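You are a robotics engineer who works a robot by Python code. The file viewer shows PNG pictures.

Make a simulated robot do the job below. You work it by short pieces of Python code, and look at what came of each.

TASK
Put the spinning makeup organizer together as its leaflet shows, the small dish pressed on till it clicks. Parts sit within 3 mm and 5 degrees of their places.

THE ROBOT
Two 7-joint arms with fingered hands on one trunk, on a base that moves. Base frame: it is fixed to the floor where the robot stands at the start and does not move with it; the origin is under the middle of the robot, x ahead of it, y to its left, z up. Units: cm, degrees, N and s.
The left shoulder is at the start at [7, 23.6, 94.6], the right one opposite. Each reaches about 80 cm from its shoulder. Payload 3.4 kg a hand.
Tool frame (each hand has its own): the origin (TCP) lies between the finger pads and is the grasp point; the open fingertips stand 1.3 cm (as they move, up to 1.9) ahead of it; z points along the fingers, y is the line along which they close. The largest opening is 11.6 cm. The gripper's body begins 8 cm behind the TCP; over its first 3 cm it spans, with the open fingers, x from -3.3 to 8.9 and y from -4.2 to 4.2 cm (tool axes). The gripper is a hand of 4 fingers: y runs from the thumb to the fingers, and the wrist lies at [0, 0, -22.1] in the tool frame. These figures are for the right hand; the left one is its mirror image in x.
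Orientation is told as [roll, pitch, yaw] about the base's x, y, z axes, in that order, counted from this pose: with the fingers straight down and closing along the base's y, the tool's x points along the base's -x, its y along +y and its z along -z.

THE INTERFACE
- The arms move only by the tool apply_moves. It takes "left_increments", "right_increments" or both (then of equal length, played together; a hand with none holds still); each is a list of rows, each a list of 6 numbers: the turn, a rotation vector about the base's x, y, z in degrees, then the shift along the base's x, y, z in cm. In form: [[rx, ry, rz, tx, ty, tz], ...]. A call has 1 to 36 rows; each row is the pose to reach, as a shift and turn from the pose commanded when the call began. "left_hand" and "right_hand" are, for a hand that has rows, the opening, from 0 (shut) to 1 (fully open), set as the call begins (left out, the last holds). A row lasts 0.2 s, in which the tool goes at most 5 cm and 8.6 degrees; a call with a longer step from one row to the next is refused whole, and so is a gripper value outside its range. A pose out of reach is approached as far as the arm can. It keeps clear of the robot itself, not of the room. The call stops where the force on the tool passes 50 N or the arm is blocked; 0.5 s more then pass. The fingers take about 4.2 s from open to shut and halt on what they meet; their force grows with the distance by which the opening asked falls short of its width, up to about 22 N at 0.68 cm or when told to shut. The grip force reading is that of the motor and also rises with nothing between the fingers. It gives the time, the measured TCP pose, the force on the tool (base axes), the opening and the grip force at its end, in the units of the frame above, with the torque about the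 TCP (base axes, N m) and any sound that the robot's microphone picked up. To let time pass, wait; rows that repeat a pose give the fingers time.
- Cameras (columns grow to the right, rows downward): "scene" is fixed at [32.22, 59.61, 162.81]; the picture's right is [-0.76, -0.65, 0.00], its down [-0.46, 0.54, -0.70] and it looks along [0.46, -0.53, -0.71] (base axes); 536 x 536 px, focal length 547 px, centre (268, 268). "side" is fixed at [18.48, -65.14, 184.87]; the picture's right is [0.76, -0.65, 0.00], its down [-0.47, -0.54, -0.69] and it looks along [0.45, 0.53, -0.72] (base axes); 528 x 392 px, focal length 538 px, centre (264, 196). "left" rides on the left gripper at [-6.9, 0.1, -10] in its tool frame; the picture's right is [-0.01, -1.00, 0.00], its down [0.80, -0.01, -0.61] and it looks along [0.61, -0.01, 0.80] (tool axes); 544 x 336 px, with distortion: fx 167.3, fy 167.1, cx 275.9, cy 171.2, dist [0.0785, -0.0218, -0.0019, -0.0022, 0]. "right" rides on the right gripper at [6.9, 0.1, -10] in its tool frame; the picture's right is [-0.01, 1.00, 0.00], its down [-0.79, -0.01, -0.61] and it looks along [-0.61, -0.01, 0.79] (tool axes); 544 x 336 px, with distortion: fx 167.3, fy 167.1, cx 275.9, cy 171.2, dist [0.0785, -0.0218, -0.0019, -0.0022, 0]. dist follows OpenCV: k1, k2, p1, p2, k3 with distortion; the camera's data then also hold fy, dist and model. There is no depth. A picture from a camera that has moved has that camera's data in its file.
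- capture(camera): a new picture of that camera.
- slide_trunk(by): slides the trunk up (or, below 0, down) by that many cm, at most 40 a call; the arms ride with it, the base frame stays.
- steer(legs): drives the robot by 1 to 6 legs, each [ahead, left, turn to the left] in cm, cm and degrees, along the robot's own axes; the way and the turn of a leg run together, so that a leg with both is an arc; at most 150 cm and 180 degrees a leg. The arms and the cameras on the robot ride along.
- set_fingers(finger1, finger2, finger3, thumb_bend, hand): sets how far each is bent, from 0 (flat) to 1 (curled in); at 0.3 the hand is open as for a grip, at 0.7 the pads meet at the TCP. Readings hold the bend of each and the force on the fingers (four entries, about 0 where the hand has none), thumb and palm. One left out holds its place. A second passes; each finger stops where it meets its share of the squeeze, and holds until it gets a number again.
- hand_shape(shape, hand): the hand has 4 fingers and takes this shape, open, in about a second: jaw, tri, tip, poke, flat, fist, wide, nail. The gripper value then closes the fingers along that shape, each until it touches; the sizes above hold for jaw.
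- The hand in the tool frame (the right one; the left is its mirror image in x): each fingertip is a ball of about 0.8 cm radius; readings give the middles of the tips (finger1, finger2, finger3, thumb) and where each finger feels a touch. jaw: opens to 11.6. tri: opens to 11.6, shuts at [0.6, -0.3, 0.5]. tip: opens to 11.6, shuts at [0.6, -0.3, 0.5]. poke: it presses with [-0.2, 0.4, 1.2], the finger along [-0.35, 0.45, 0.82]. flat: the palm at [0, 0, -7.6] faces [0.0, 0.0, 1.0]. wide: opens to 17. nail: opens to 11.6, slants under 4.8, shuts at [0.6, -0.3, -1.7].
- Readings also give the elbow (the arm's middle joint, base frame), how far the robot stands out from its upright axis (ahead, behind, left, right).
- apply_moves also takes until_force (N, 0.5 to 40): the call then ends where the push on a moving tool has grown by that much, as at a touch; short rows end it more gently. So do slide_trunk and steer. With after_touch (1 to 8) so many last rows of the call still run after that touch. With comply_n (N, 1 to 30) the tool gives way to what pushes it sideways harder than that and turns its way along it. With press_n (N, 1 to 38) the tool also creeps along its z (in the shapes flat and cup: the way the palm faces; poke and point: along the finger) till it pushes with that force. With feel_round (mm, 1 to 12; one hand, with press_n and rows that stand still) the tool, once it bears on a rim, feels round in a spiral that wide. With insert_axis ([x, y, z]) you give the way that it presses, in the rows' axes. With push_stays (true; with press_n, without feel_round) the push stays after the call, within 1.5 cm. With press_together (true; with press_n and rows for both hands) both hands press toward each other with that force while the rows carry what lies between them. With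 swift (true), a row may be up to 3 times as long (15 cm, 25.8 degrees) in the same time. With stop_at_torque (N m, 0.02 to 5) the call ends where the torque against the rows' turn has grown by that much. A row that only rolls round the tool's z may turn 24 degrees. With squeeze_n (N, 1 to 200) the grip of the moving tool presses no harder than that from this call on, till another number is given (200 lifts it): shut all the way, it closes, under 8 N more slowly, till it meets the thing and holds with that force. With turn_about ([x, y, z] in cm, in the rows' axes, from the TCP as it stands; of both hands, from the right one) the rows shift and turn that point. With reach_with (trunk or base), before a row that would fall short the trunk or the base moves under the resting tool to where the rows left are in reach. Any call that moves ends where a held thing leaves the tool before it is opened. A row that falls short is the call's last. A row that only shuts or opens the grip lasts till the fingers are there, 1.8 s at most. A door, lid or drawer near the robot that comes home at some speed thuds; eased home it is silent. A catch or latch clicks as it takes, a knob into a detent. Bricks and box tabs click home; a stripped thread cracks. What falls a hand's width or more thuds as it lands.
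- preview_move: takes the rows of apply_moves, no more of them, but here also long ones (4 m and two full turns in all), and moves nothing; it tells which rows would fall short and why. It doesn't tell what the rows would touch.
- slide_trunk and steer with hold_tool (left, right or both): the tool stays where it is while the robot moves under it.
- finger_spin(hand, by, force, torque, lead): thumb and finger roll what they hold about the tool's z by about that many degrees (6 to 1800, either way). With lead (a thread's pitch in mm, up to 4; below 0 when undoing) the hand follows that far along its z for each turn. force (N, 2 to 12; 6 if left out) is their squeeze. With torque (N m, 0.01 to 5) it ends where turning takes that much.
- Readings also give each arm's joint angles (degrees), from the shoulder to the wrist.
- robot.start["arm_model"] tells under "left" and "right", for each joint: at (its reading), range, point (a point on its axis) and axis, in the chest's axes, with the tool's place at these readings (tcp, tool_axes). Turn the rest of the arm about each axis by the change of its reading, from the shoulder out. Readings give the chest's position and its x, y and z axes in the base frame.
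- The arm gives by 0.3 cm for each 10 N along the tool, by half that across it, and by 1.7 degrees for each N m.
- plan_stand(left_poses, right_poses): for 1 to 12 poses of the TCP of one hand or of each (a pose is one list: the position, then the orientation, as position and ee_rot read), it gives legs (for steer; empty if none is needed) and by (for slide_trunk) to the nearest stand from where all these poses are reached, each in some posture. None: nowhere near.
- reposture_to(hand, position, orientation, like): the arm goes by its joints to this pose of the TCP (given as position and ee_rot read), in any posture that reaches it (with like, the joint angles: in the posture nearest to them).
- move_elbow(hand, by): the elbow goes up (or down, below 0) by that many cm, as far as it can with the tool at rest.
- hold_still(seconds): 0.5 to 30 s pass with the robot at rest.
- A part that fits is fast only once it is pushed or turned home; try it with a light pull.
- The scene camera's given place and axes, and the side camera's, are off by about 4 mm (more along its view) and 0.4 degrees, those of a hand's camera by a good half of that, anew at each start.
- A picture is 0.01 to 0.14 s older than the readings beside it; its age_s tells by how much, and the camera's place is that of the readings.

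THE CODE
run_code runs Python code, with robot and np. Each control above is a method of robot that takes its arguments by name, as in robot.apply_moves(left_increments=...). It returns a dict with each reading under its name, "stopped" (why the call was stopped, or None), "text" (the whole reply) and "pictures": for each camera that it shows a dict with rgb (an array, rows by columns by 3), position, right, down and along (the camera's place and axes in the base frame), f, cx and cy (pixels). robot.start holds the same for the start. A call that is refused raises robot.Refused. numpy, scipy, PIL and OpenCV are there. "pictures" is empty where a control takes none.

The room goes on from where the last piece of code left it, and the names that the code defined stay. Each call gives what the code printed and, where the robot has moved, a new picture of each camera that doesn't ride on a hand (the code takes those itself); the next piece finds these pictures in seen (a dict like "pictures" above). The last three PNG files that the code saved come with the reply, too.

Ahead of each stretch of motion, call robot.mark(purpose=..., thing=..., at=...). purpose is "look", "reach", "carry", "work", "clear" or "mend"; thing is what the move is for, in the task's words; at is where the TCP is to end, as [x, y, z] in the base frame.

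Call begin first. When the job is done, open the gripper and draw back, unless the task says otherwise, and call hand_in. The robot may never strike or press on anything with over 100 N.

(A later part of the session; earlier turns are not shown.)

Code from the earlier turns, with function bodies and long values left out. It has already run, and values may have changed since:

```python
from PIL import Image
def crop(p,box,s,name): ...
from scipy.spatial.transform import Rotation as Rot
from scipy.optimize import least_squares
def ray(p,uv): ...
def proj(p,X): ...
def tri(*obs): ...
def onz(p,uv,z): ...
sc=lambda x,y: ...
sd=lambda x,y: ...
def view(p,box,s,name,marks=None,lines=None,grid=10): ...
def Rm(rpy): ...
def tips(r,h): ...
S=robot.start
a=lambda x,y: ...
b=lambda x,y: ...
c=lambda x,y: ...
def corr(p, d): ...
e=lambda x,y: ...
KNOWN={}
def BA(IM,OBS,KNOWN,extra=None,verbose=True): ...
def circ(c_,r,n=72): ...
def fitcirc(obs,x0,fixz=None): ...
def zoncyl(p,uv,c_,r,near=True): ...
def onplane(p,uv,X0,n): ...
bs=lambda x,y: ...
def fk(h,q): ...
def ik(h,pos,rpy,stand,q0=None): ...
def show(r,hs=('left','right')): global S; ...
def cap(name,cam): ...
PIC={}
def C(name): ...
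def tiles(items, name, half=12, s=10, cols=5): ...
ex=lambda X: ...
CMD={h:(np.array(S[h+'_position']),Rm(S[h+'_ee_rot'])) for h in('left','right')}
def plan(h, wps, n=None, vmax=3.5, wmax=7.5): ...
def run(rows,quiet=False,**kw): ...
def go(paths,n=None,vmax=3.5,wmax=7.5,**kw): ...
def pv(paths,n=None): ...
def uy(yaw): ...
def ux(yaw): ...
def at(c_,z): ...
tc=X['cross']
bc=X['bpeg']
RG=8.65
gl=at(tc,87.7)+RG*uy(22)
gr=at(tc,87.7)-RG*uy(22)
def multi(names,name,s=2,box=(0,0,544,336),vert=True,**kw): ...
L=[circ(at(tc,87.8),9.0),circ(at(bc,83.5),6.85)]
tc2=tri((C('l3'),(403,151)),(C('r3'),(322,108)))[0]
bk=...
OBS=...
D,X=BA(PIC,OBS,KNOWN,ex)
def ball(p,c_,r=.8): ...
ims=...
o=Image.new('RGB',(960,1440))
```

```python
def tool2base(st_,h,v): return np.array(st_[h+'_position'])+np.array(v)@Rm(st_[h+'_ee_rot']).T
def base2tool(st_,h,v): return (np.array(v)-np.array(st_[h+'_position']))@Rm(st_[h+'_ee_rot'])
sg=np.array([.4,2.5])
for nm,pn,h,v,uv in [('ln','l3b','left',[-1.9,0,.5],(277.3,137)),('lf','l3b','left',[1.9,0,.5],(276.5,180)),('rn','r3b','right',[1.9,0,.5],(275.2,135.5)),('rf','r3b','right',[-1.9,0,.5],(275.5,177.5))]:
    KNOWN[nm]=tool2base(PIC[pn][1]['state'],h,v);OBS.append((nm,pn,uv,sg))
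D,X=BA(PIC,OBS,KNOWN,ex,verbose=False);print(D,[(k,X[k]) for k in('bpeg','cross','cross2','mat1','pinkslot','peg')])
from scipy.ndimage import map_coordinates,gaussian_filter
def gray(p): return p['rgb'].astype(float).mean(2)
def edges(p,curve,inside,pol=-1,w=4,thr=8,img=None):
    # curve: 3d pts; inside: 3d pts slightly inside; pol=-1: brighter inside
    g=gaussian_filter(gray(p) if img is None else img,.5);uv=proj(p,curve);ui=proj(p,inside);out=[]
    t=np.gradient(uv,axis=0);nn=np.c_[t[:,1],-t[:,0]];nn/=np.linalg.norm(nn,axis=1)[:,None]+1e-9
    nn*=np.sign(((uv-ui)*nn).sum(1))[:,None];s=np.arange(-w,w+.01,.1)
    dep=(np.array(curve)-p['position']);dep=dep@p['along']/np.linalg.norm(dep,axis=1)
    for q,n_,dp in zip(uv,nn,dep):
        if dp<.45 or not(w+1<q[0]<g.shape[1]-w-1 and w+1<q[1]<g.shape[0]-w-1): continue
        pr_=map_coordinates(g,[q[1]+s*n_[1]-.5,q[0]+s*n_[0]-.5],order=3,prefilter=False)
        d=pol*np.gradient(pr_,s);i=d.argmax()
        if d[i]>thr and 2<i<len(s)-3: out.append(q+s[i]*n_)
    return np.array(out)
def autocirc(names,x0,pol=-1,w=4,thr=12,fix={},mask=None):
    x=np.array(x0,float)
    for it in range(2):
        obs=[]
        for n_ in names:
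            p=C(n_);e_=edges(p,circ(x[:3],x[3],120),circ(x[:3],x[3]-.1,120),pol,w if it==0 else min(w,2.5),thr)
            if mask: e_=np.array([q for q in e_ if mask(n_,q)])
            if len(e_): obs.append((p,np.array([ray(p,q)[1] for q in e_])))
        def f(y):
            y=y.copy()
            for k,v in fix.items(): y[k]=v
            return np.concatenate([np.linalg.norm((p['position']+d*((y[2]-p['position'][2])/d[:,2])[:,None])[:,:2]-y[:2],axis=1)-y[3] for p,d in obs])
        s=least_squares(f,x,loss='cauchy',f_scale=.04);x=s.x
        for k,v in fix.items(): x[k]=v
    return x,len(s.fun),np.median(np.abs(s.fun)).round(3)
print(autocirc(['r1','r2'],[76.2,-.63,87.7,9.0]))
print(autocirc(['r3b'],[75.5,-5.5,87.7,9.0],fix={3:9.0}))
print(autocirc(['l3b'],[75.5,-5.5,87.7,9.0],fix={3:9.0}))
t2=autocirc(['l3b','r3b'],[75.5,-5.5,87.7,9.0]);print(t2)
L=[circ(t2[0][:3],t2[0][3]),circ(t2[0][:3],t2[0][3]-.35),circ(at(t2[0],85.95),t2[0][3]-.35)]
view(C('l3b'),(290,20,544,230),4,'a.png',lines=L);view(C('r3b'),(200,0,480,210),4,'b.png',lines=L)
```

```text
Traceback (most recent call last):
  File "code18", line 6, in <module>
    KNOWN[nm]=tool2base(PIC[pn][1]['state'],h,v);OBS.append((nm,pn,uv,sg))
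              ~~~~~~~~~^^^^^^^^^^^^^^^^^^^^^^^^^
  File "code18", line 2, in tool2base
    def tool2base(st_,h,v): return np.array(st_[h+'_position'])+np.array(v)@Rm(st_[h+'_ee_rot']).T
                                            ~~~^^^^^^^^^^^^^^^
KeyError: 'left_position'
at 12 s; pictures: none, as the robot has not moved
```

```python
def cap(name,cam):
    r=robot.capture(camera=cam);p=r['pictures'][cam];p['state']={k:v for k,v in S.items() if k!='pictures'};PIC[name]=(cam,p);return p
for nm,pn,h,v,uv in [('ln','l3b','left',[-1.9,0,.5],(277.3,137)),('lf','l3b','left',[1.9,0,.5],(276.5,180)),('rn','r3b','right',[1.9,0,.5],(275.2,135.5)),('rf','r3b','right',[-1.9,0,.5],(275.5,177.5))]:
    KNOWN[nm]=tool2base(S,h,v);OBS.append((nm,pn,uv,sg));print(base2tool(S,h,PIC[pn][1]['position']))
D,X=BA(PIC,OBS,KNOWN,ex,verbose=False);print(D,[(k,X[k]) for k in('bpeg','cross','cross2','mat1','pinkslot','peg')])
from scipy.ndimage import map_coordinates,gaussian_filter
def gray(p): return p['rgb'].astype(float).mean(2)
def edges(p,curve,inside,pol=-1,w=4,thr=8,img=None):
    g=gaussian_filter(gray(p) if img is None else img,.5);uv=proj(p,curve);ui=proj(p,inside);out=[]
    t=np.gradient(uv,axis=0);nn=np.c_[t[:,1],-t[:,0]];nn/=np.linalg.norm(nn,axis=1)[:,None]+1e-9
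    nn*=np.sign(((uv-ui)*nn).sum(1))[:,None];s=np.arange(-w,w+.01,.1)
    dep=(np.array(curve)-p['position']);dep=dep@p['along']/np.linalg.norm(dep,axis=1)
    for q,n_,dp in zip(uv,nn,dep):
        if dp<.45 or not(w+1<q[0]<g.shape[1]-w-1 and w+1<q[1]<g.shape[0]-w-1): continue
        pr_=map_coordinates(g,[q[1]+s*n_[1]-.5,q[0]+s*n_[0]-.5],order=3,prefilter=False)
        d=pol*np.gradient(pr_,s);i=d.argmax()
        if d[i]>thr and 2<i<len(s)-3: out.append(q+s[i]*n_)
    return np.array(out)
def autocirc(names,x0,pol=-1,w=4,thr=12,fix={},mask=None):
    x=np.array(x0,float)
    for it in range(2):
        obs=[]
        for n_ in names:
            p=C(n_);e_=edges(p,circ(x[:3],x[3],120),circ(x[:3],x[3]-.1,120),pol,w if it==0 else min(w,2.5),thr)
            if mask: e_=np.array([q for q in e_ if mask(n_,q)])
            if len(e_): obs.append((p,np.array([ray(p,q)[1] for q in e_])))
        def f(y):
            y=y.copy()
            for k,v in fix.items(): y[k]=v
            return np.concatenate([np.linalg.norm((p['position']+d*((y[2]-p['position'][2])/d[:,2])[:,None])[:,:2]-y[:2],axis=1)-y[3] for p,d in obs])
        s=least_squares(f,x,loss='cauchy',f_scale=.04);x=s.x
        for k,v in fix.items(): x[k]=v
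    return x,len(s.fun),np.median(np.abs(s.fun)).round(3)
print(autocirc(['r1','r2'],[76.2,-.63,87.7,9.0]))
print(autocirc(['r3b'],[75.5,-5.5,87.7,9.0],fix={3:9.0}))
print(autocirc(['l3b'],[75.5,-5.5,87.7,9.0],fix={3:9.0}))
t2=autocirc(['l3b','r3b'],[75.5,-5.5,87.7,9.0]);print(t2)
L=[circ(t2[0][:3],t2[0][3]),circ(t2[0][:3],t2[0][3]-.35),circ(at(t2[0],85.95),t2[0][3]-.35)]
view(C('l3b'),(290,20,544,230),4,'a.png',lines=L);view(C('r3b'),(200,0,480,210),4,'b.png',lines=L)
```

```text
[ -6.81   0.12 -10.01]
[ -6.81   0.12 -10.01]
[  6.79  -0.18 -10.  ]
[  6.79  -0.18 -10.  ]
{'left': array([ 0.04, -0.13,  0.36, -0.02, -0.14, -0.21]), 'right': array([ 0.23,  0.13, -0.2 ,  0.07,  0.06,  0.04]), 'scene': array([ 0.28,  0.03, -0.48, -0.56,  0.25, -0.43]), 'side': array([-0.31, -0.12,  0.24, -0.03, -0.04,  0.24])} [('bpeg', array([67.35, 25.88, 85.24])), ('cross', array([76.2 , -0.58, 85.89])), ('cross2', array([75.52, -5.44, 85.8 ])), ('mat1', array([ 54.35, -29.62,  82.82])), ('pinkslot', array([ 88.35, -11.92,  95.78])), ('peg', array([ 95.21, -12.07,  97.18]))]
(array([76.33, -0.47, 87.15,  9.17]), 221, np.float64(0.02))
(array([75.62, -5.5 , 87.45,  9.  ]), 65, np.float64(0.008))
(array([75.46, -5.46, 87.5 ,  9.  ]), 58, np.float64(0.02))
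(array([75.59, -5.52, 87.49,  8.98]), 117, np.float64(0.025))
at 12 s; pictures: a.png, b.png
```

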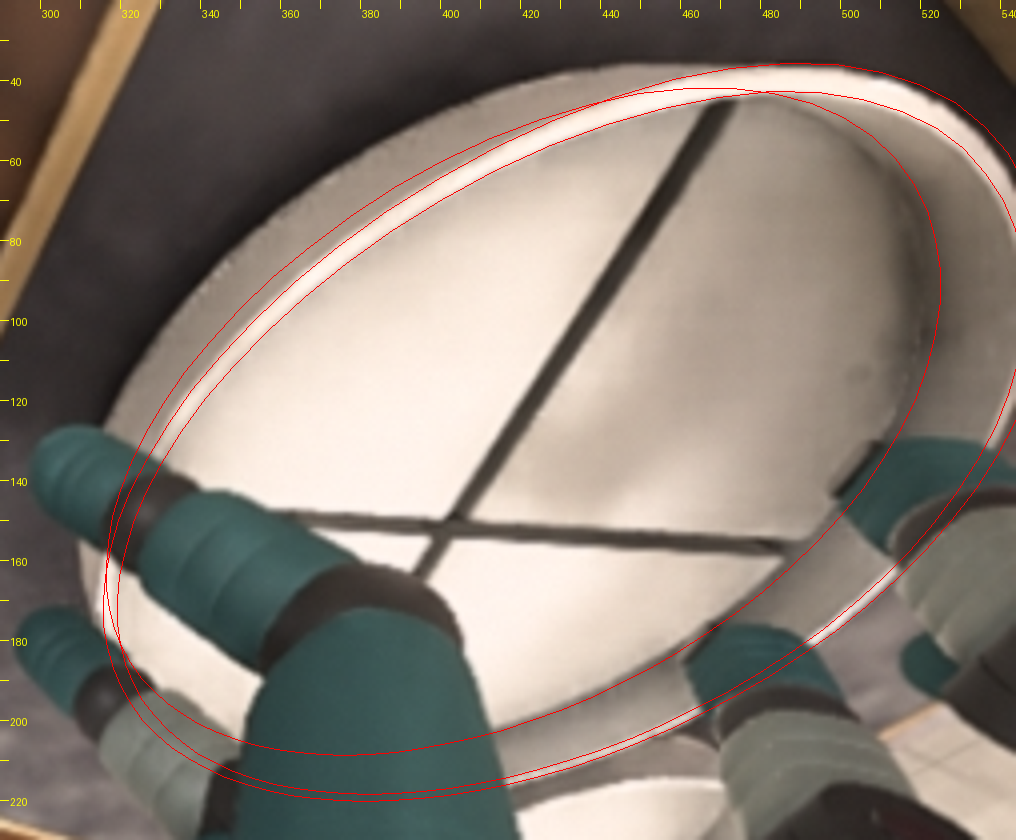

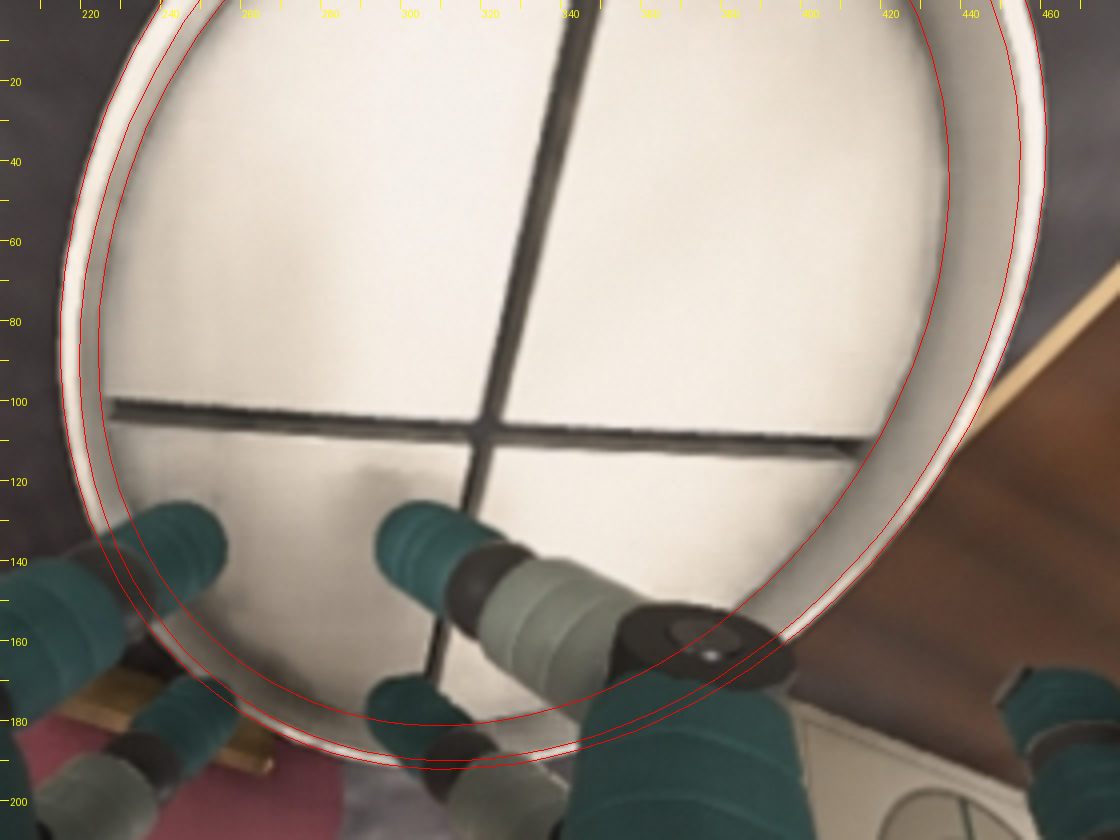

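```python
print(PIC['r3'][1]['position'],PIC['r3b'][1]['position'],CMD['left'][0],CMD['right'][0])
tc=np.array([75.55,-5.48,85.85]);RG=8.62
gl=at(tc,87.3)+RG*uy(22);gr=at(tc,87.3)-RG*uy(22)
robot.mark(purpose='reach',thing='large tray',at=gr.round(1).tolist())
go({'left':[(gl+[0,0,2.5],[0,0,22]),(gl,[0,0,22])],'right':[(gr+[0,0,2.5],[0,0,22]),(gr,[0,0,22])]},vmax=1.3)
cap('l4','left');cap('r4','right')
L=[circ(at(tc,87.5),9),circ(at(tc,87.5),8.65)]
multi(['l4','r4'],'a.png',lines=L,marks=[tc,X['bpeg']])
print(gl,gr)
```

```text
[ 72.8  -11.41 101.37] [ 72.8  -11.41 101.37] [72.89  7.3  91.2 ] [79.37 -8.74 91.2 ]
t 13.7 stopped None
left position=[72.22, 2.75, 90.23] ee_rot=[0.2, -0.1, 22.0] force=[-0.8, 0.4, 0.8] torque=[0.02, 0.0, 0.01] width=2.44 finger forces=[0.1, 0.1, 0.0, 0.0, 0.1, 0.0] joint angles=[79.8, -23.2, -98.5, 48.3, -94.4, 80.6, -17.5] elbow=[50.5, 24.0, 117.85]
right position=[78.44, -13.53, 90.09] ee_rot=[0.0, 0.0, 22.1] force=[-1.0, -0.1, 0.2] torque=[0.02, -0.03, 0.02] width=2.33 finger forces=[0.0, 0.0, 0.0, 0.0, 0.0, 0.0] joint angles=[102.2, 73.4, -122.1, 109.6, -93.7, 69.6, 125.9] elbow=[60.79, -36.22, 123.04]
  left hand out of reach, approached as far as the arm can row 5 (row 5: joint 2 at its end (1 is at the shoulder); short by 0.4 cm and 0.0 degrees)
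  left joints allow a turn about the tool's z of [150.0, -190.0]
  right joints allow a turn about the tool's z of [40.0, -290.0]
  > left hand out of reach, approached as far as the arm can: row 5 (row 5: joint 2 at its end (1 is at the shoulder); short by 0.4 cm and 0.0 degrees)
  > left joints allow a turn about the tool's z of: [150.0, -190.0]
  > right joints allow a turn about the tool's z of: [40.0, -290.0]
[72.32  2.51 87.3 ] [ 78.78 -13.47  87.3 ]
at 14 s; pictures: scene, side, a.png
```

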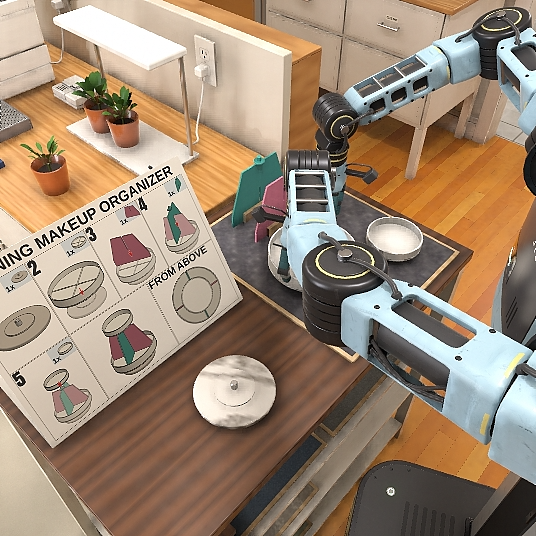

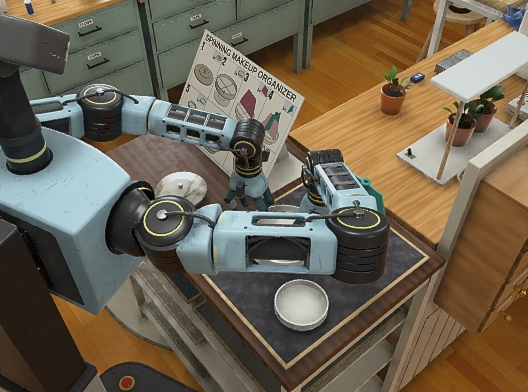

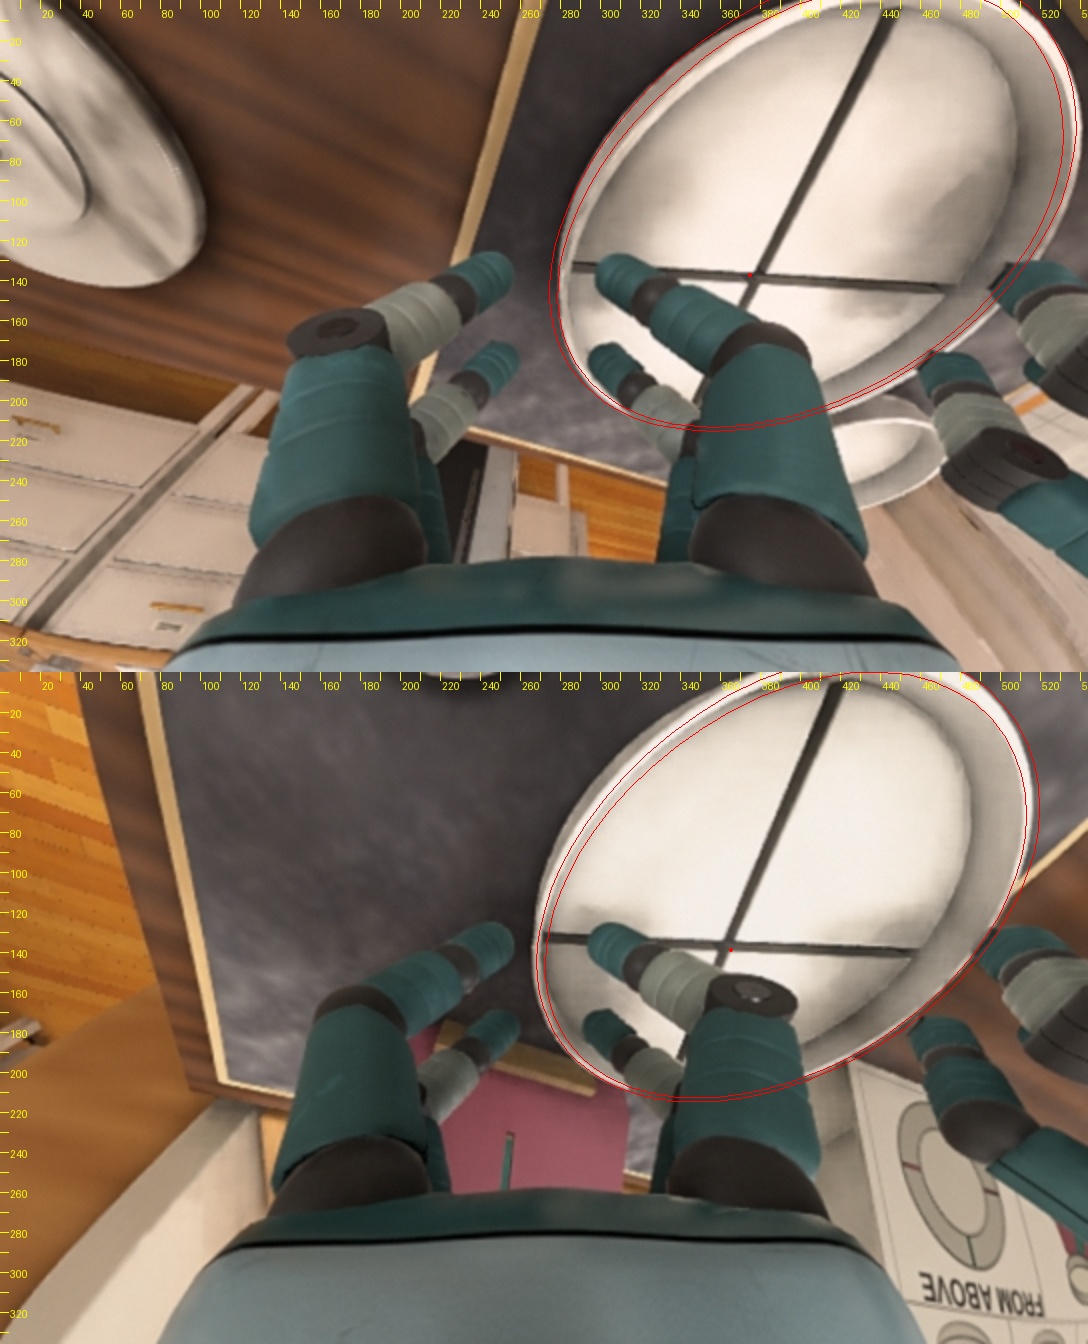

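```python
r=robot.preview_move(left_increments=[[0]*6],right_increments=[[0]*6]);print(r['text'],[k for k in r])
r=robot.preview_move(left_increments=[[0,0,0,0.1,-.4,-1],[0,0,0,0.1,-.4,-2.9]]);print(r['text'])
print(S['chest position'])
def j2best(h,pos,yaw,stand,q0):
    x,y,th,z=stand;Rb=Rot.from_euler('z',th,degrees=True).as_matrix()
    p=Rb.T@(np.array(pos)-[x,y,z]);Rt=Rb.T@Rm([0,0,yaw])
    def f(q):
        a_,b_,_=fk(h,q);return np.r_[a_-p,Rot.from_matrix(b_@Rt.T).as_rotvec(degrees=True)*.5,.003*(q[1]-40),.003*(q[2]-q0[2])*5]
    return least_squares(f,q0).x.round(1)
q0=S['left_joint angles']
for st_,yw in [((26.54,3.04,22.1,122.5),22),((26.54,3.04,22.1,122.5),35),((26.54,3.04,22.1,115),22),((26.54,3.04,22.1,115),33),((26.54,-1,22.1,122.5),22),((27.5,0,17,122.5),22),((27.5,2,15,122.5),22)]:
    print(st_,yw,j2best('left',at(tc,87.3)+RG*uy(yw),yw,st_,q0), ik('right',[95.2,-12.1,100],[0,0,88],st_)[0],ik('right',[67.3,25.9,111],[0,0,45],st_)[0])
```

```text
every row is in reach
left fingertips at the last pose, as now bent (base frame): [[73.2, 5.4, 89.9], [69.7, 4.0, 89.9], [71.2, 0.1, 89.9], [74.8, 1.5, 89.9]]
right fingertips at the last pose, as now bent (base frame): [[75.9, -12.3, 89.6], [79.5, -10.8, 89.6], [81.0, -14.7, 89.6], [77.5, -16.1, 89.6]] ['stopped', 'text', 'every row is in reach', 'left fingertips at the last pose, as now bent (base frame)', 'right fingertips at the last pose, as now bent (base frame)', 'pictures']
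left hand would fall short: row 1, 2 (row 1: joint 2 at its end (1 is at the shoulder); short by 0.9 cm and 0.0 degrees; the last pose is in reach with the trunk moved by -5.0 cm; with reach_with the robot looks for a place from which the rows are in reach)
left fingertips at the last pose, as now bent (base frame): [[73.3, 5.0, 87.0], [69.8, 3.6, 87.0], [71.3, -0.3, 87.0], [74.9, 1.1, 87.0]]
[26.58, 2.85, 122.5]
(26.54, 3.04, 22.1, 122.5) 22 [ 74.2 -26.  -98.3  41.7 -98.5  78.7 -20.6] [ 93.  47. -97.  56. -86.  87.  33.] [ 115.    0. -104.   71.  -62.   87.  134.]
(26.54, 3.04, 22.1, 122.5) 35 [ 74.  -23.8 -98.3  48.7 -99.9  79.2  -2.5] [ 93.  47. -97.  56. -86.  87.  33.] [ 115.    0. -104.   71.  -62.   87.  134.]
(26.54, 3.04, 22.1, 115) 22 [ 86.5 -23.  -98.3  50.1 -87.9  82.7 -16.9] [ 103.   45. -101.   54.  -81.   94.   32.] [ 123.   -3. -103.   62.  -54.   94.  129.]
(26.54, 3.04, 22.1, 115) 33 [ 86.8 -21.7 -98.2  55.3 -88.3  82.5  -1.9] [ 103.   45. -101.   54.  -81.   94.   32.] [ 123.   -3. -103.   62.  -54.   94.  129.]
(26.54, -1, 22.1, 122.5) 22 [ 75.7 -16.5 -98.3  52.5 -98.4  78.5 -19.2] [ 93.  42. -97.  54. -85.  87.  36.] [ 111.  -10. -101.   55.  -65.   91.  130.]
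(27.5, 0, 17, 122.5) 22 [ 76.4  -8.  -98.3  64.  -99.4  78.6 -11.1] [ 93.  34. -97.  49. -84.  87.  34.] [110. -16. -99.  52. -66.  92. 128.]
(27.5, 2, 15, 122.5) 22 [ 76.3  -8.8 -98.3  63.4 -99.4  78.6  -8.9] [ 92.  32. -97.  46. -84.  87.  31.] [112. -13. -99.  57. -64.  90. 128.]
at 14 s; pictures: scene, side
```

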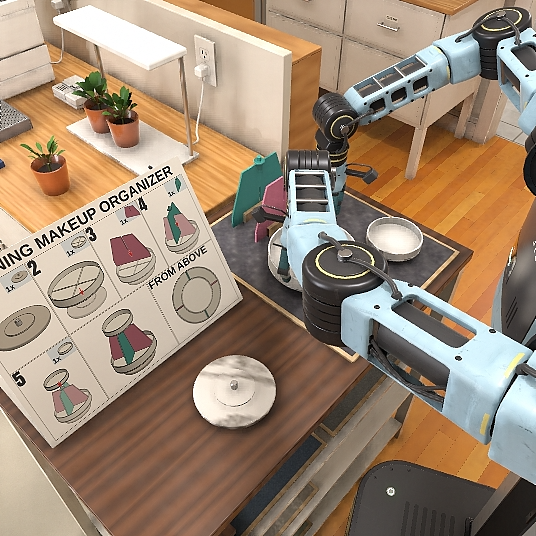

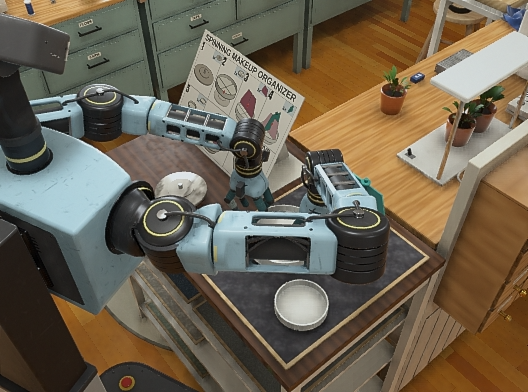

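```python
def sync(hs=('left','right')):
    for h in hs:
        acc=[]
        for k in range(3):
            dz=(k-1)*.033
            r=robot.preview_move(**{h+'_increments':[[0,0,0,dz,dz,dz]]})
            acc.append(np.array(r[h+' fingertips at the last pose, as now bent (base frame)'])-dz)
        Rr=Rm(S[h+'_ee_rot']);p=(np.mean(acc,0)-np.array(S[h+'_fingertips'])@Rr.T).mean(0)
        print('sync',h,p,'was',CMD[h][0],'read',S[h+'_position']);CMD[h]=(p,Rr)
robot.mark(purpose='mend',thing='large tray',at=gl.round(1).tolist())
show(robot.steer(legs=[[0,0,-4]],hold_tool='both'));print(S['robot x, y, heading'],S['chest position'])
sync()
pv({'left':[(gl,[0,0,22])],'right':[(gr,[0,0,22])]})
cap('l5','left');cap('r5','right')
print(autocirc(['r5'],[75.5,-5.5,87.5,9.0],fix={3:9.0,2:87.5}),autocirc(['l5'],[75.5,-5.5,87.5,9.0],fix={3:9.0,2:87.5}))
multi(['l5','r5'],'a.png',s=3,box=(220,0,544,230),lines=L,marks=[tc,X['bpeg']])
```

```text
t 15.1 stopped None
left position=[72.22, 2.79, 90.28] ee_rot=[0.1, -0.2, 21.9] force=[0.2, -0.1, -0.3] torque=[-0.04, -0.01, -0.02] width=2.44 finger forces=[0.0, 0.0, 0.0, 0.0, 0.1, 0.0] joint angles=[80.8, -15.7, -98.5, 57.0, -94.6, 80.1, -12.4] elbow=[52.4, 25.76, 117.84]
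right position=[78.46, -13.52, 90.16] ee_rot=[0.2, -0.1, 22.0] force=[-0.4, -0.1, -0.2] torque=[-0.04, 0.03, -0.02] width=2.33 finger forces=[0.0, 0.0, 0.0, 0.1, 0.0, 0.1] joint angles=[100.4, 65.8, -120.4, 105.9, -91.6, 68.5, 125.4] elbow=[60.39, -35.85, 123.41]
[26.34, 2.72, 18.4] [26.59, 2.88, 122.5]
sync left [72.2   2.79 90.4 ] was [72.32  2.51 87.3 ] read [72.22, 2.79, 90.28]
sync right [ 78.45 -13.5   90.17] was [ 78.78 -13.47  87.3 ] read [78.46, -13.52, 90.16]
every row is in reach
left fingertips at the last pose, as now bent (base frame): [[73.3, 5.2, 86.8], [69.8, 3.8, 86.8], [71.3, -0.1, 86.8], [74.9, 1.3, 86.8]]
right fingertips at the last pose, as now bent (base frame): [[76.3, -12.2, 86.8], [79.8, -10.8, 86.8], [81.4, -14.7, 86.8], [77.8, -16.0, 86.8]]
(array([75.44, -5.68, 87.5 ,  9.  ]), 84, np.float64(0.017)) (array([75.62, -5.54, 87.5 ,  9.  ]), 56, np.float64(0.103))
at 15 s; pictures: scene, side, a.png
```

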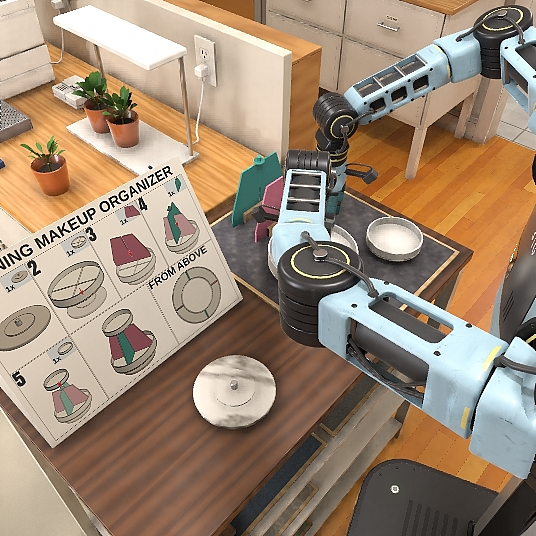

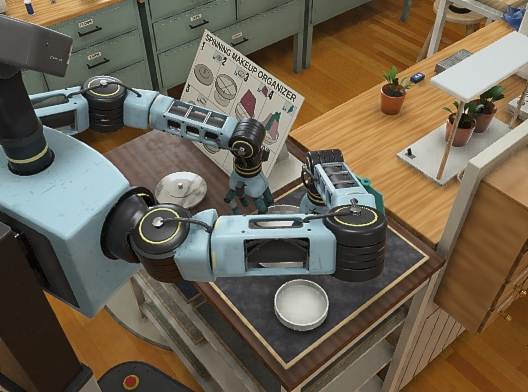

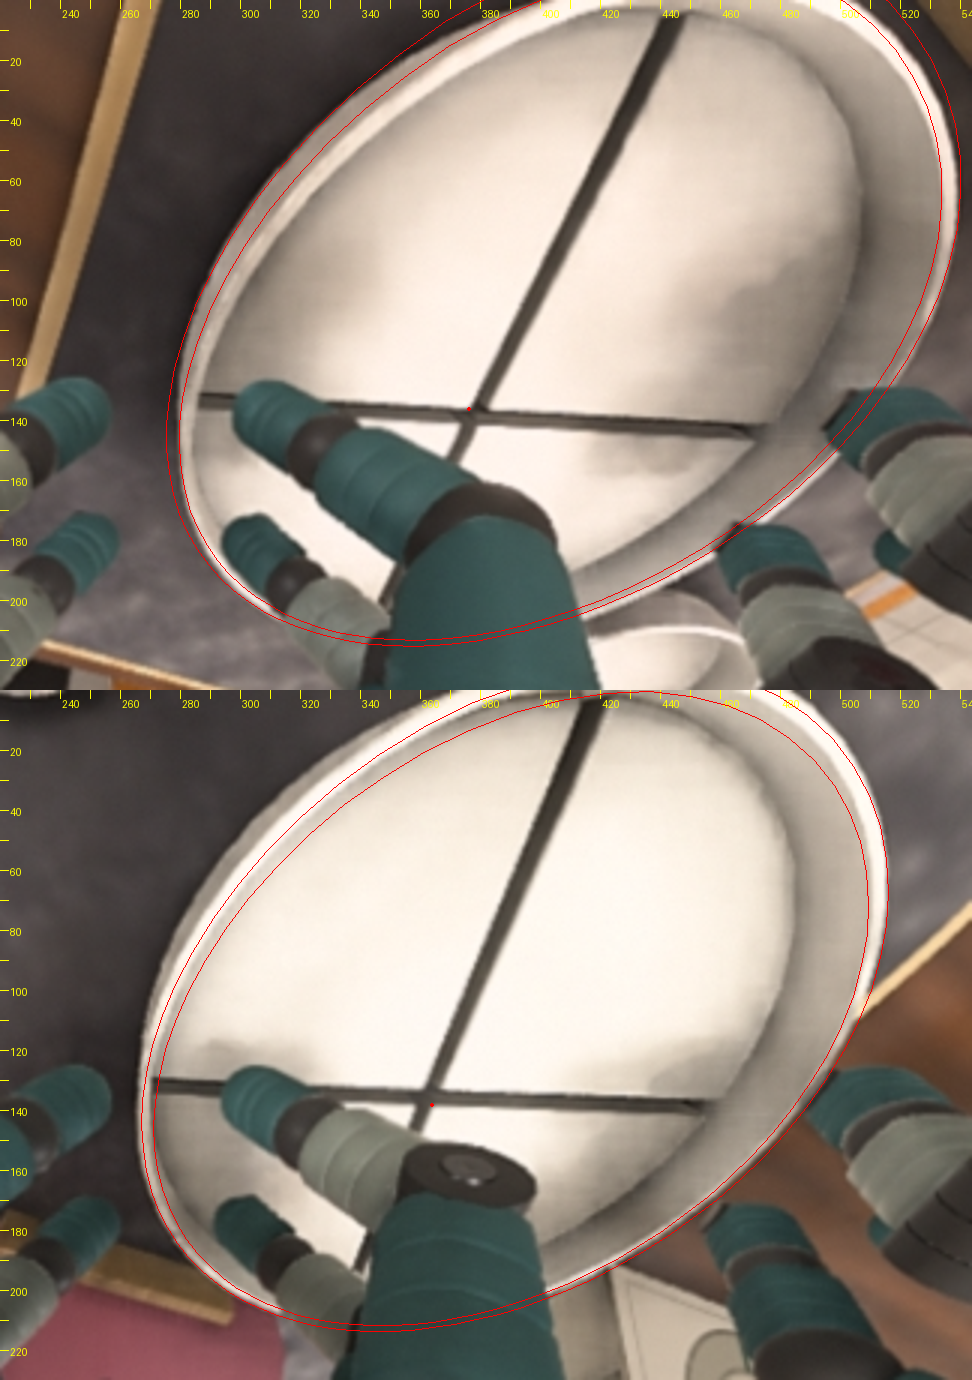

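```python
al=autocirc(['l5'],[75.5,-5.6,87.25,9.0],fix={3:9.0});ar=autocirc(['r5'],[75.5,-5.6,87.5,9.0],fix={3:9.0});print(al,ar)
gl=at([75.52,-5.6],87.25)+RG*uy(22);gr=at([75.5,-5.6],87.3)-RG*uy(22)
robot.mark(purpose='reach',thing='large tray',at=gr.round(1).tolist())
go({'left':[(gl,[0,0,22])],'right':[(gr,[0,0,22])]},n=5,until_force=4)
cap('l6','left');cap('r6','right')
for n_ in('l6','r6'): print(autocirc([n_],[75.5,-5.6,87.4,9.0],fix={3:9.0}))
L=[circ([75.5,-5.6,87.45],9),circ([75.5,-5.6,87.45],8.65)]
multi(['l6','r6'],'a.png',s=3,box=(220,0,544,230),lines=L,marks=[tc])
```

```text
(array([75.51, -5.71, 87.39,  9.  ]), 48, np.float64(0.078)) (array([75.44, -5.67, 87.48,  9.  ]), 83, np.float64(0.011))
t 16.8 stopped None
left position=[72.46, 2.27, 87.28] ee_rot=[0.1, -0.1, 21.9] force=[0.0, -0.7, 1.5] torque=[-0.02, -0.01, 0.02] width=2.44 finger forces=[0.0, 0.0, 0.8, 0.0, 0.4, 0.1] joint angles=[77.2, -18.4, -100.7, 51.6, -95.9, 77.2, -14.5] elbow=[52.03, 24.53, 116.43]
right position=[78.83, -13.53, 87.3] ee_rot=[0.3, -0.1, 22.0] force=[0.5, -0.6, 0.4] torque=[0.0, 0.01, 0.01] width=2.33 finger forces=[0.0, 0.1, 0.1, 0.0, 0.0, 0.0] joint angles=[96.5, 63.8, -121.1, 103.0, -93.0, 64.5, 125.2] elbow=[61.24, -35.1, 122.73]
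  left_touch [None, None, [2.01, -2.28, 1.29], [-1.66, -2.3, 1.43]]
  left joints allow a turn about the tool's z of [150.0, -190.0]
  right joints allow a turn about the tool's z of [40.0, -290.0]
  > left joints allow a turn about the tool's z of: [150.0, -190.0]
  > right joints allow a turn about the tool's z of: [40.0, -290.0]
(array([75.84, -5.5 , 87.79,  9.  ]), 39, np.float64(0.05))
(array([75.44, -5.62, 87.3 ,  9.  ]), 56, np.float64(0.011))
at 17 s; pictures: scene, side, a.png
```

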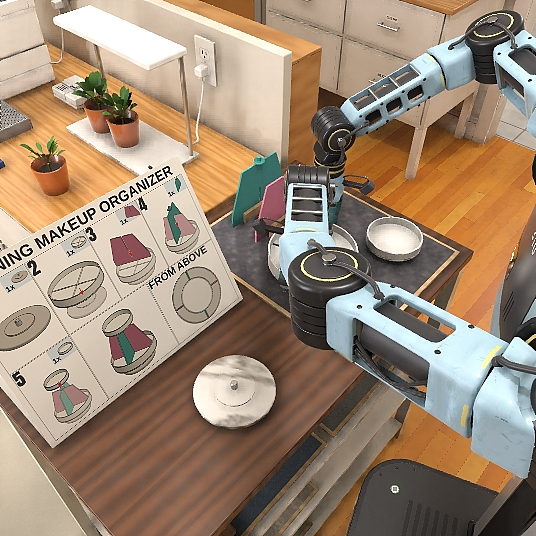

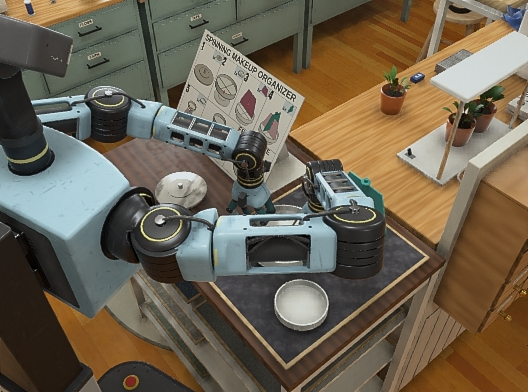

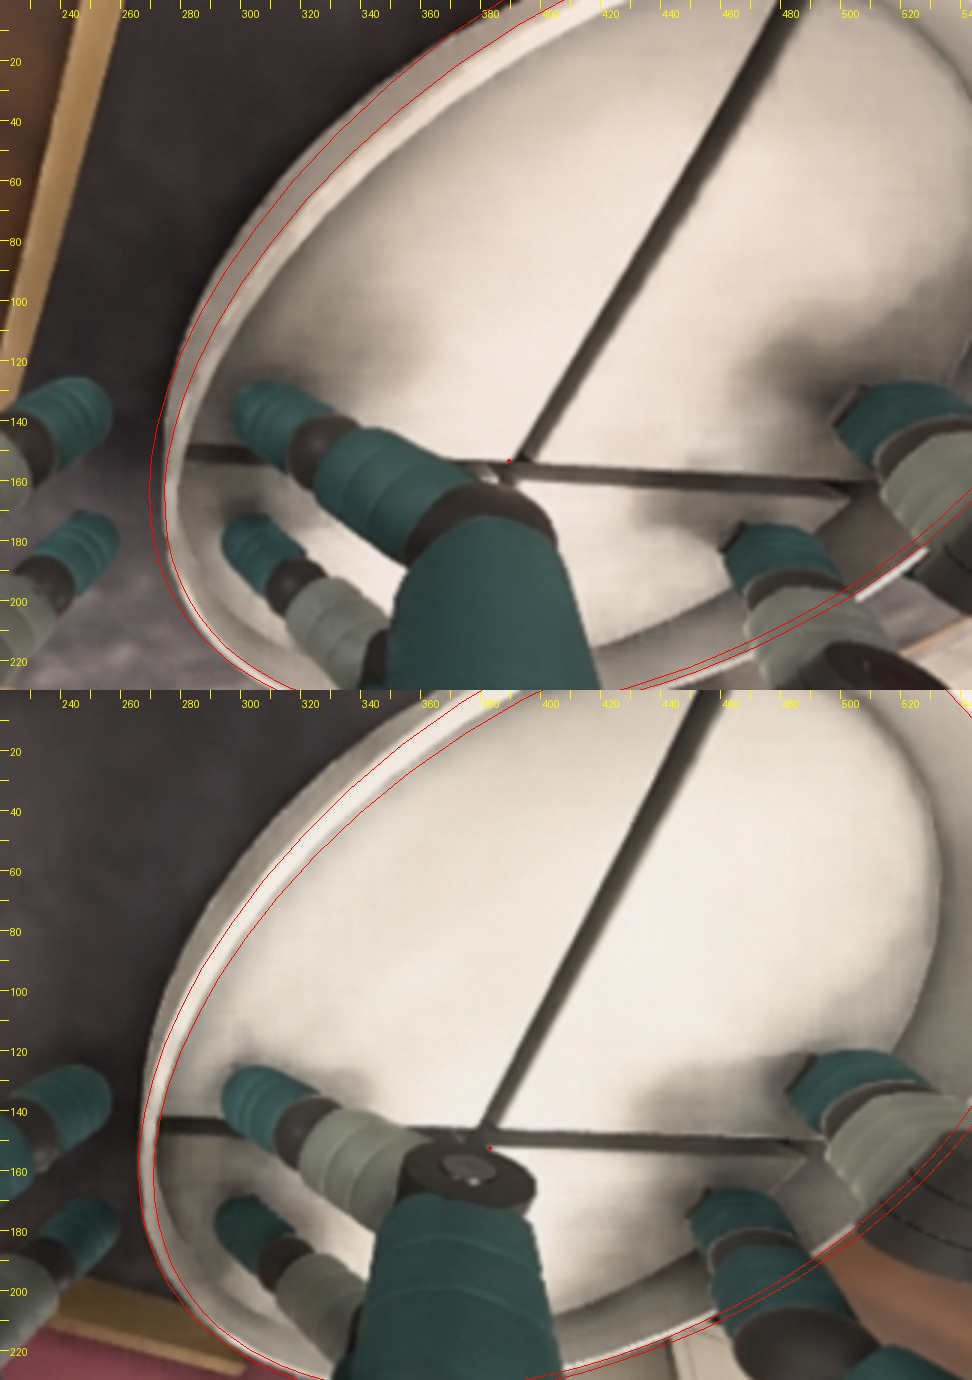

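```python
d=-.2*uy(22)
run({'left':[np.r_[0,0,0,d+[0,0,.1]]],'right':[np.r_[0,0,0,d*1.3+[0,0,.03]]]},left_hand=0,right_hand=0)
print(S['left_fingertips'],S['right_fingertips'],S['left_finger_force'],S['right_finger_force'])
```

```text
t 17.6 stopped None
left position=[72.36, 2.16, 87.32] ee_rot=[0.1, -0.3, 22.0] force=[0.2, -0.4, -0.1] torque=[0.03, 0.02, -0.03] width=0.25 finger forces=[0.0, 0.0, 0.1, 0.0, 0.2, 0.1] joint angles=[77.2, -18.8, -100.7, 51.2, -95.9, 77.4, -14.4] elbow=[52.26, 24.37, 116.29]
right position=[78.82, -13.79, 87.21] ee_rot=[0.3, -0.1, 22.0] force=[-0.6, -1.3, -0.6] torque=[0.0, -0.02, -0.01] width=0.42 finger forces=[0.1, 0.0, 0.0, 0.0, 0.5, 0.0] joint angles=[96.5, 64.1, -121.0, 102.7, -92.9, 64.6, 124.7] elbow=[61.08, -34.96, 122.71]
  right_touch [None, None, None, [1.72, -0.19, 0.43]]
  left joints allow a turn about the tool's z of [150.0, -190.0]
  right joints allow a turn about the tool's z of [40.0, -290.0]
  > left joints allow a turn about the tool's z of: [150.0, -190.0]
  > right joints allow a turn about the tool's z of: [40.0, -290.0]
[[-1.93, 1.1, 0.53], [1.9, 1.09, 0.53], [1.92, -1.07, 0.47], [-1.78, -0.99, 0.47]] [[1.83, 1.25, 0.48], [-1.92, 1.2, 0.52], [-1.94, -1.17, 0.53], [1.85, -0.92, 0.5]] 0.1 0.0
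at 18 s; pictures: scene, side
```

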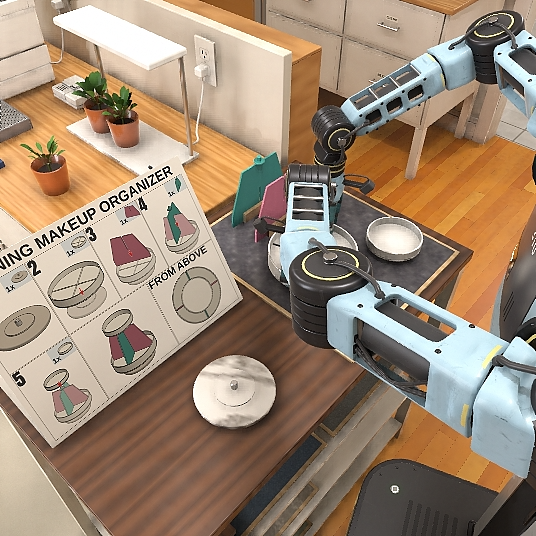

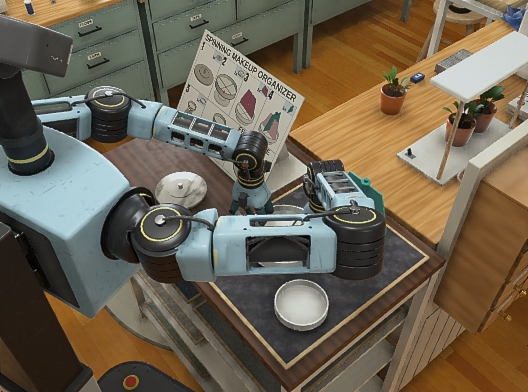

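```python
show(robot.hold_still(seconds=.5))
print(S['left_fingertips'],S['right_fingertips'],S['left_finger_force'],S['right_finger_force'])
cap('l7','left');cap('r7','right')
multi(['l7','r7'],'a.png',s=3,box=(220,0,544,230),lines=L,marks=[tc])
print(CMD['left'][0],CMD['right'][0])
```

```text
t 18.1 stopped None
left position=[72.36, 2.16, 87.28] ee_rot=[0.2, -0.2, 21.9] force=[-0.3, 0.7, -0.4] torque=[0.02, 0.06, -0.12] width=0.0 finger forces=[14.4, 15.9, 13.0, 0.1, 16.6, 0.0] joint angles=[77.2, -18.8, -100.7, 51.2, -95.9, 77.4, -14.6] elbow=[52.26, 24.37, 116.29]
right position=[78.81, -13.77, 87.21] ee_rot=[0.3, -0.1, 22.0] force=[0.7, -1.2, 0.2] torque=[0.01, -0.02, -0.03] width=0.01 finger forces=[4.4, 3.3, 4.1, 0.0, 4.3, 0.1] joint angles=[96.5, 64.1, -121.0, 102.8, -92.9, 64.6, 124.7] elbow=[61.08, -34.96, 122.71]
  left_mean force [-0.49, -0.13, 0.24]
  left_touch [[-1.79, 0.06, 0.37], [1.86, 0.15, 0.51], [2.04, -0.09, 0.46], [-1.93, -0.13, 0.45]]
  right_mean force [0.32, -0.48, 0.65]
  right_touch [[1.95, 0.11, 0.49], [-2.15, 0.28, 0.49], [-1.56, -0.29, 0.5], [1.7, -0.08, 0.5]]
[[-1.87, 0.6, 0.41], [1.93, 0.72, 0.38], [1.89, -0.65, 0.44], [-1.82, -0.6, 0.42]] [[1.85, 0.7, 0.52], [-1.88, 0.75, 0.52], [-1.88, -0.8, 0.48], [1.97, -0.68, 0.38]] 22.0 15.3
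[72.37  2.21 87.35] [ 78.83 -13.83  87.33]
at 18 s; pictures: scene, side, a.png
```

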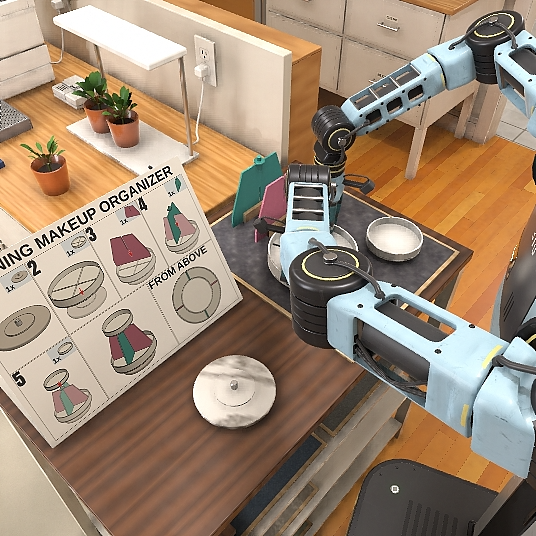

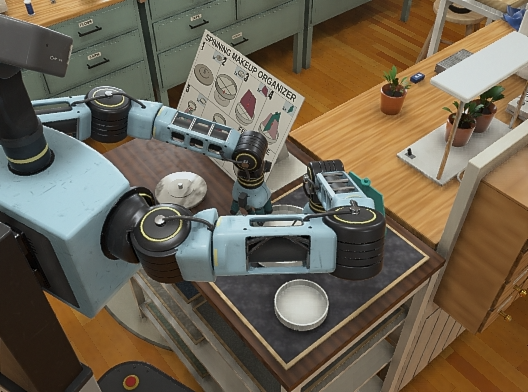

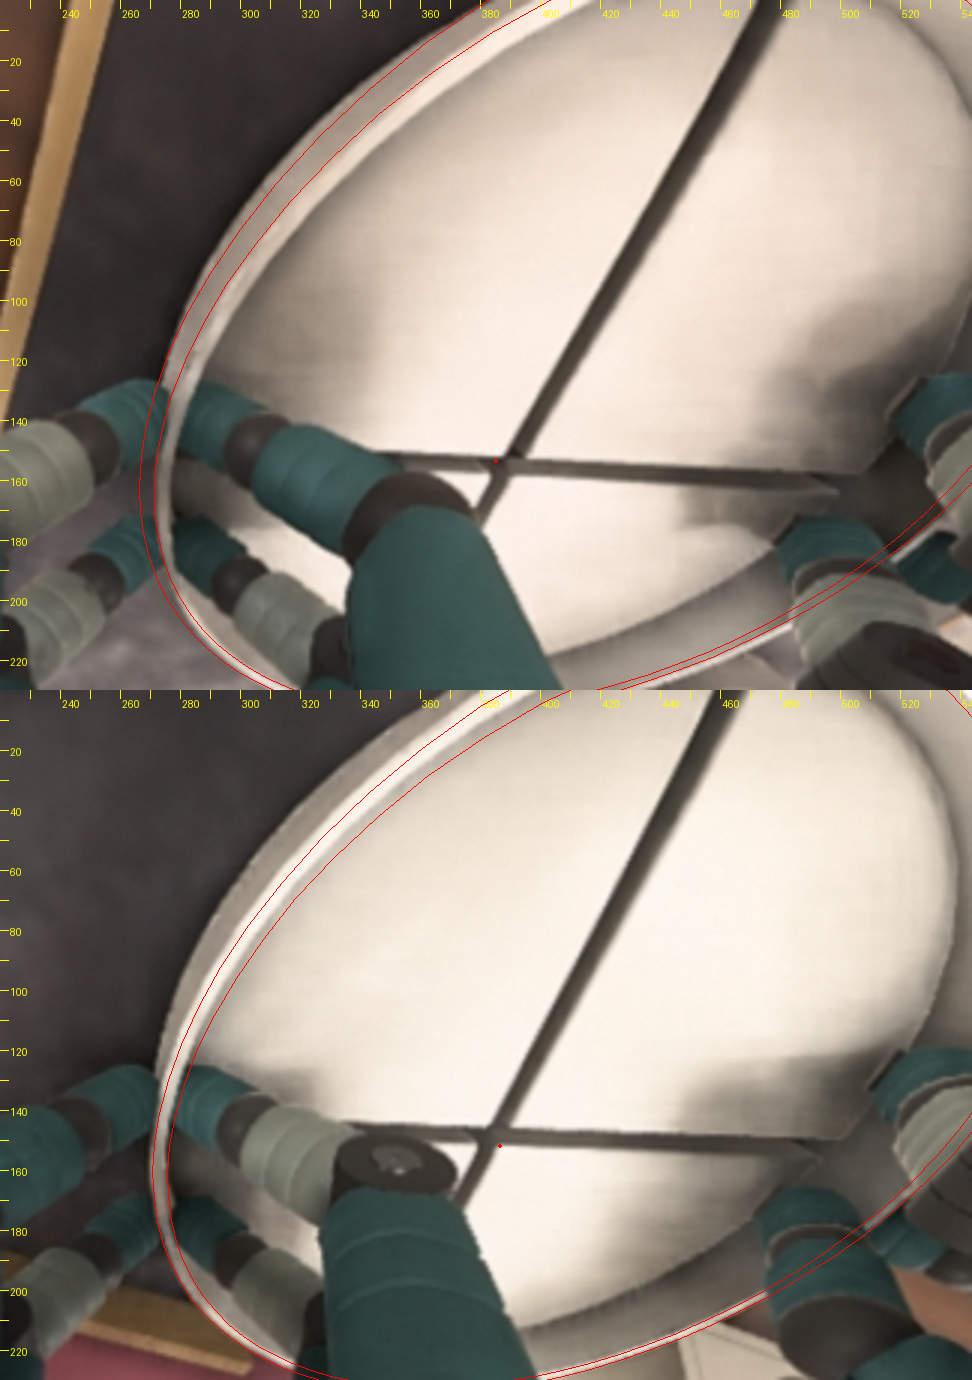

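```python
cl=onz(C('l7'),(389.5,155),85.92);cr=onz(C('r7'),(383.5,148.7),85.92);print(cl,cr,tri((C('l7'),(389.5,155)),(C('r7'),(383.5,148.7))))
tcen=at((cl+cr)/2,87.3);bc=X['bpeg'].copy();print(bc)
def rigid(cen,wps,n=None,vmax=2.6):
    CMD['v']=(cen,Rm([0,0,0]));rows=plan('v',wps,n,vmax);out={}
    for h in('left','right'):
        arm=CMD[h][0]-cen
        out[h]=np.array([np.r_[r_[:3],r_[3:]+Rot.from_rotvec(r_[:3],degrees=True).apply(arm)-arm] for r_ in rows])
    return out
rows=rigid(tcen,[(tcen+[-.5,.3,3],[0,0,0]),([69.3,10,93.5],[0,0,13]),(at(bc,91.2),[0,0,26])])
t=robot.preview_move(left_increments=rows['left'].tolist(),right_increments=rows['right'].tolist())['text'];print(len(rows['left']),t)
if t.startswith('every row'):
    robot.mark(purpose='carry',thing='large tray',at=(CMD['right'][0]+rows['right'][-1,3:]).round(1).tolist())
    run(rows);tcen=at(bc,91.2)
    cap('l8','left');cap('r8','right');cap('sc8','scene');cap('sd8','side')
    L=[circ(at(bc,91.4),9),circ(at(bc,91.4),8.65)]
    multi(['l8','r8'],'a.png',s=3,box=(220,0,544,230),lines=L,marks=[at(bc,89.82)])
    view(C('sc8'),(160,290,320,440),6,'b.png',lines=L,marks=[at(bc,89.82)]);view(C('sd8'),(120,110,250,230),7,'c.png',lines=L,marks=[at(bc,89.82)])
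    print(CMD['left'][0],CMD['right'][0])
```

```text
[75.59 -5.8  85.92] [75.37 -5.98 85.92] (array([75.48, -5.9 , 85.8 ]), [0.08, 0.08])
[67.35 25.88 85.24]
16 every row is in reach
left fingertips at the last pose, as now bent (base frame): [[61.8, 33.6, 90.8], [59.2, 30.9, 90.8], [60.2, 30.0, 90.8], [62.6, 32.7, 90.8]]
right fingertips at the last pose, as now bent (base frame): [[72.1, 19.3, 90.7], [74.5, 22.2, 90.7], [75.7, 21.1, 90.7], [73.1, 18.3, 90.7]]
t 22.8 stopped None
left position=[61.07, 31.83, 91.14] ee_rot=[-0.3, 0.1, 48.0] force=[1.3, -1.6, -0.6] torque=[0.02, 0.01, -0.18] width=0.0 finger forces=[18.3, 21.4, 19.0, 0.0, 23.4, 0.0] joint angles=[84.9, 48.8, -100.6, 113.2, -99.1, 77.8, 5.5] elbow=[38.65, 51.69, 120.27]
right position=[73.78, 20.23, 91.22] ee_rot=[0.0, 0.2, 48.1] force=[-0.9, 1.9, -0.5] torque=[0.0, 0.0, -0.04] width=0.01 finger forces=[22.6, 20.1, 19.9, 0.0, 21.0, 0.0] joint angles=[90.6, 5.0, -108.1, 69.0, -82.9, 73.4, 123.0] elbow=[66.42, -8.48, 121.93]
  left_touch [[-1.78, 0.13, 0.46], [1.79, 0.19, 0.42], [1.96, -0.11, 0.26], [-1.94, -0.31, 0.39]]
  right_touch [[2.06, 0.14, 0.47], [-2.02, 0.2, 0.37], [-1.73, -0.12, 0.37], [1.87, 0.0, 0.38]]
  left joints allow a turn about the tool's z of [170.0, -170.0]
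  right joints allow a turn about the tool's z of [50.0, -290.0]
  > left joints allow a turn about the tool's z of: [170.0, -170.0]
  > right joints allow a turn about the tool's z of: [50.0, -290.0]
[61.   31.79 91.25] [73.84 20.21 91.23]
at 23 s; pictures: scene, side, a.png, b.png, c.png
```

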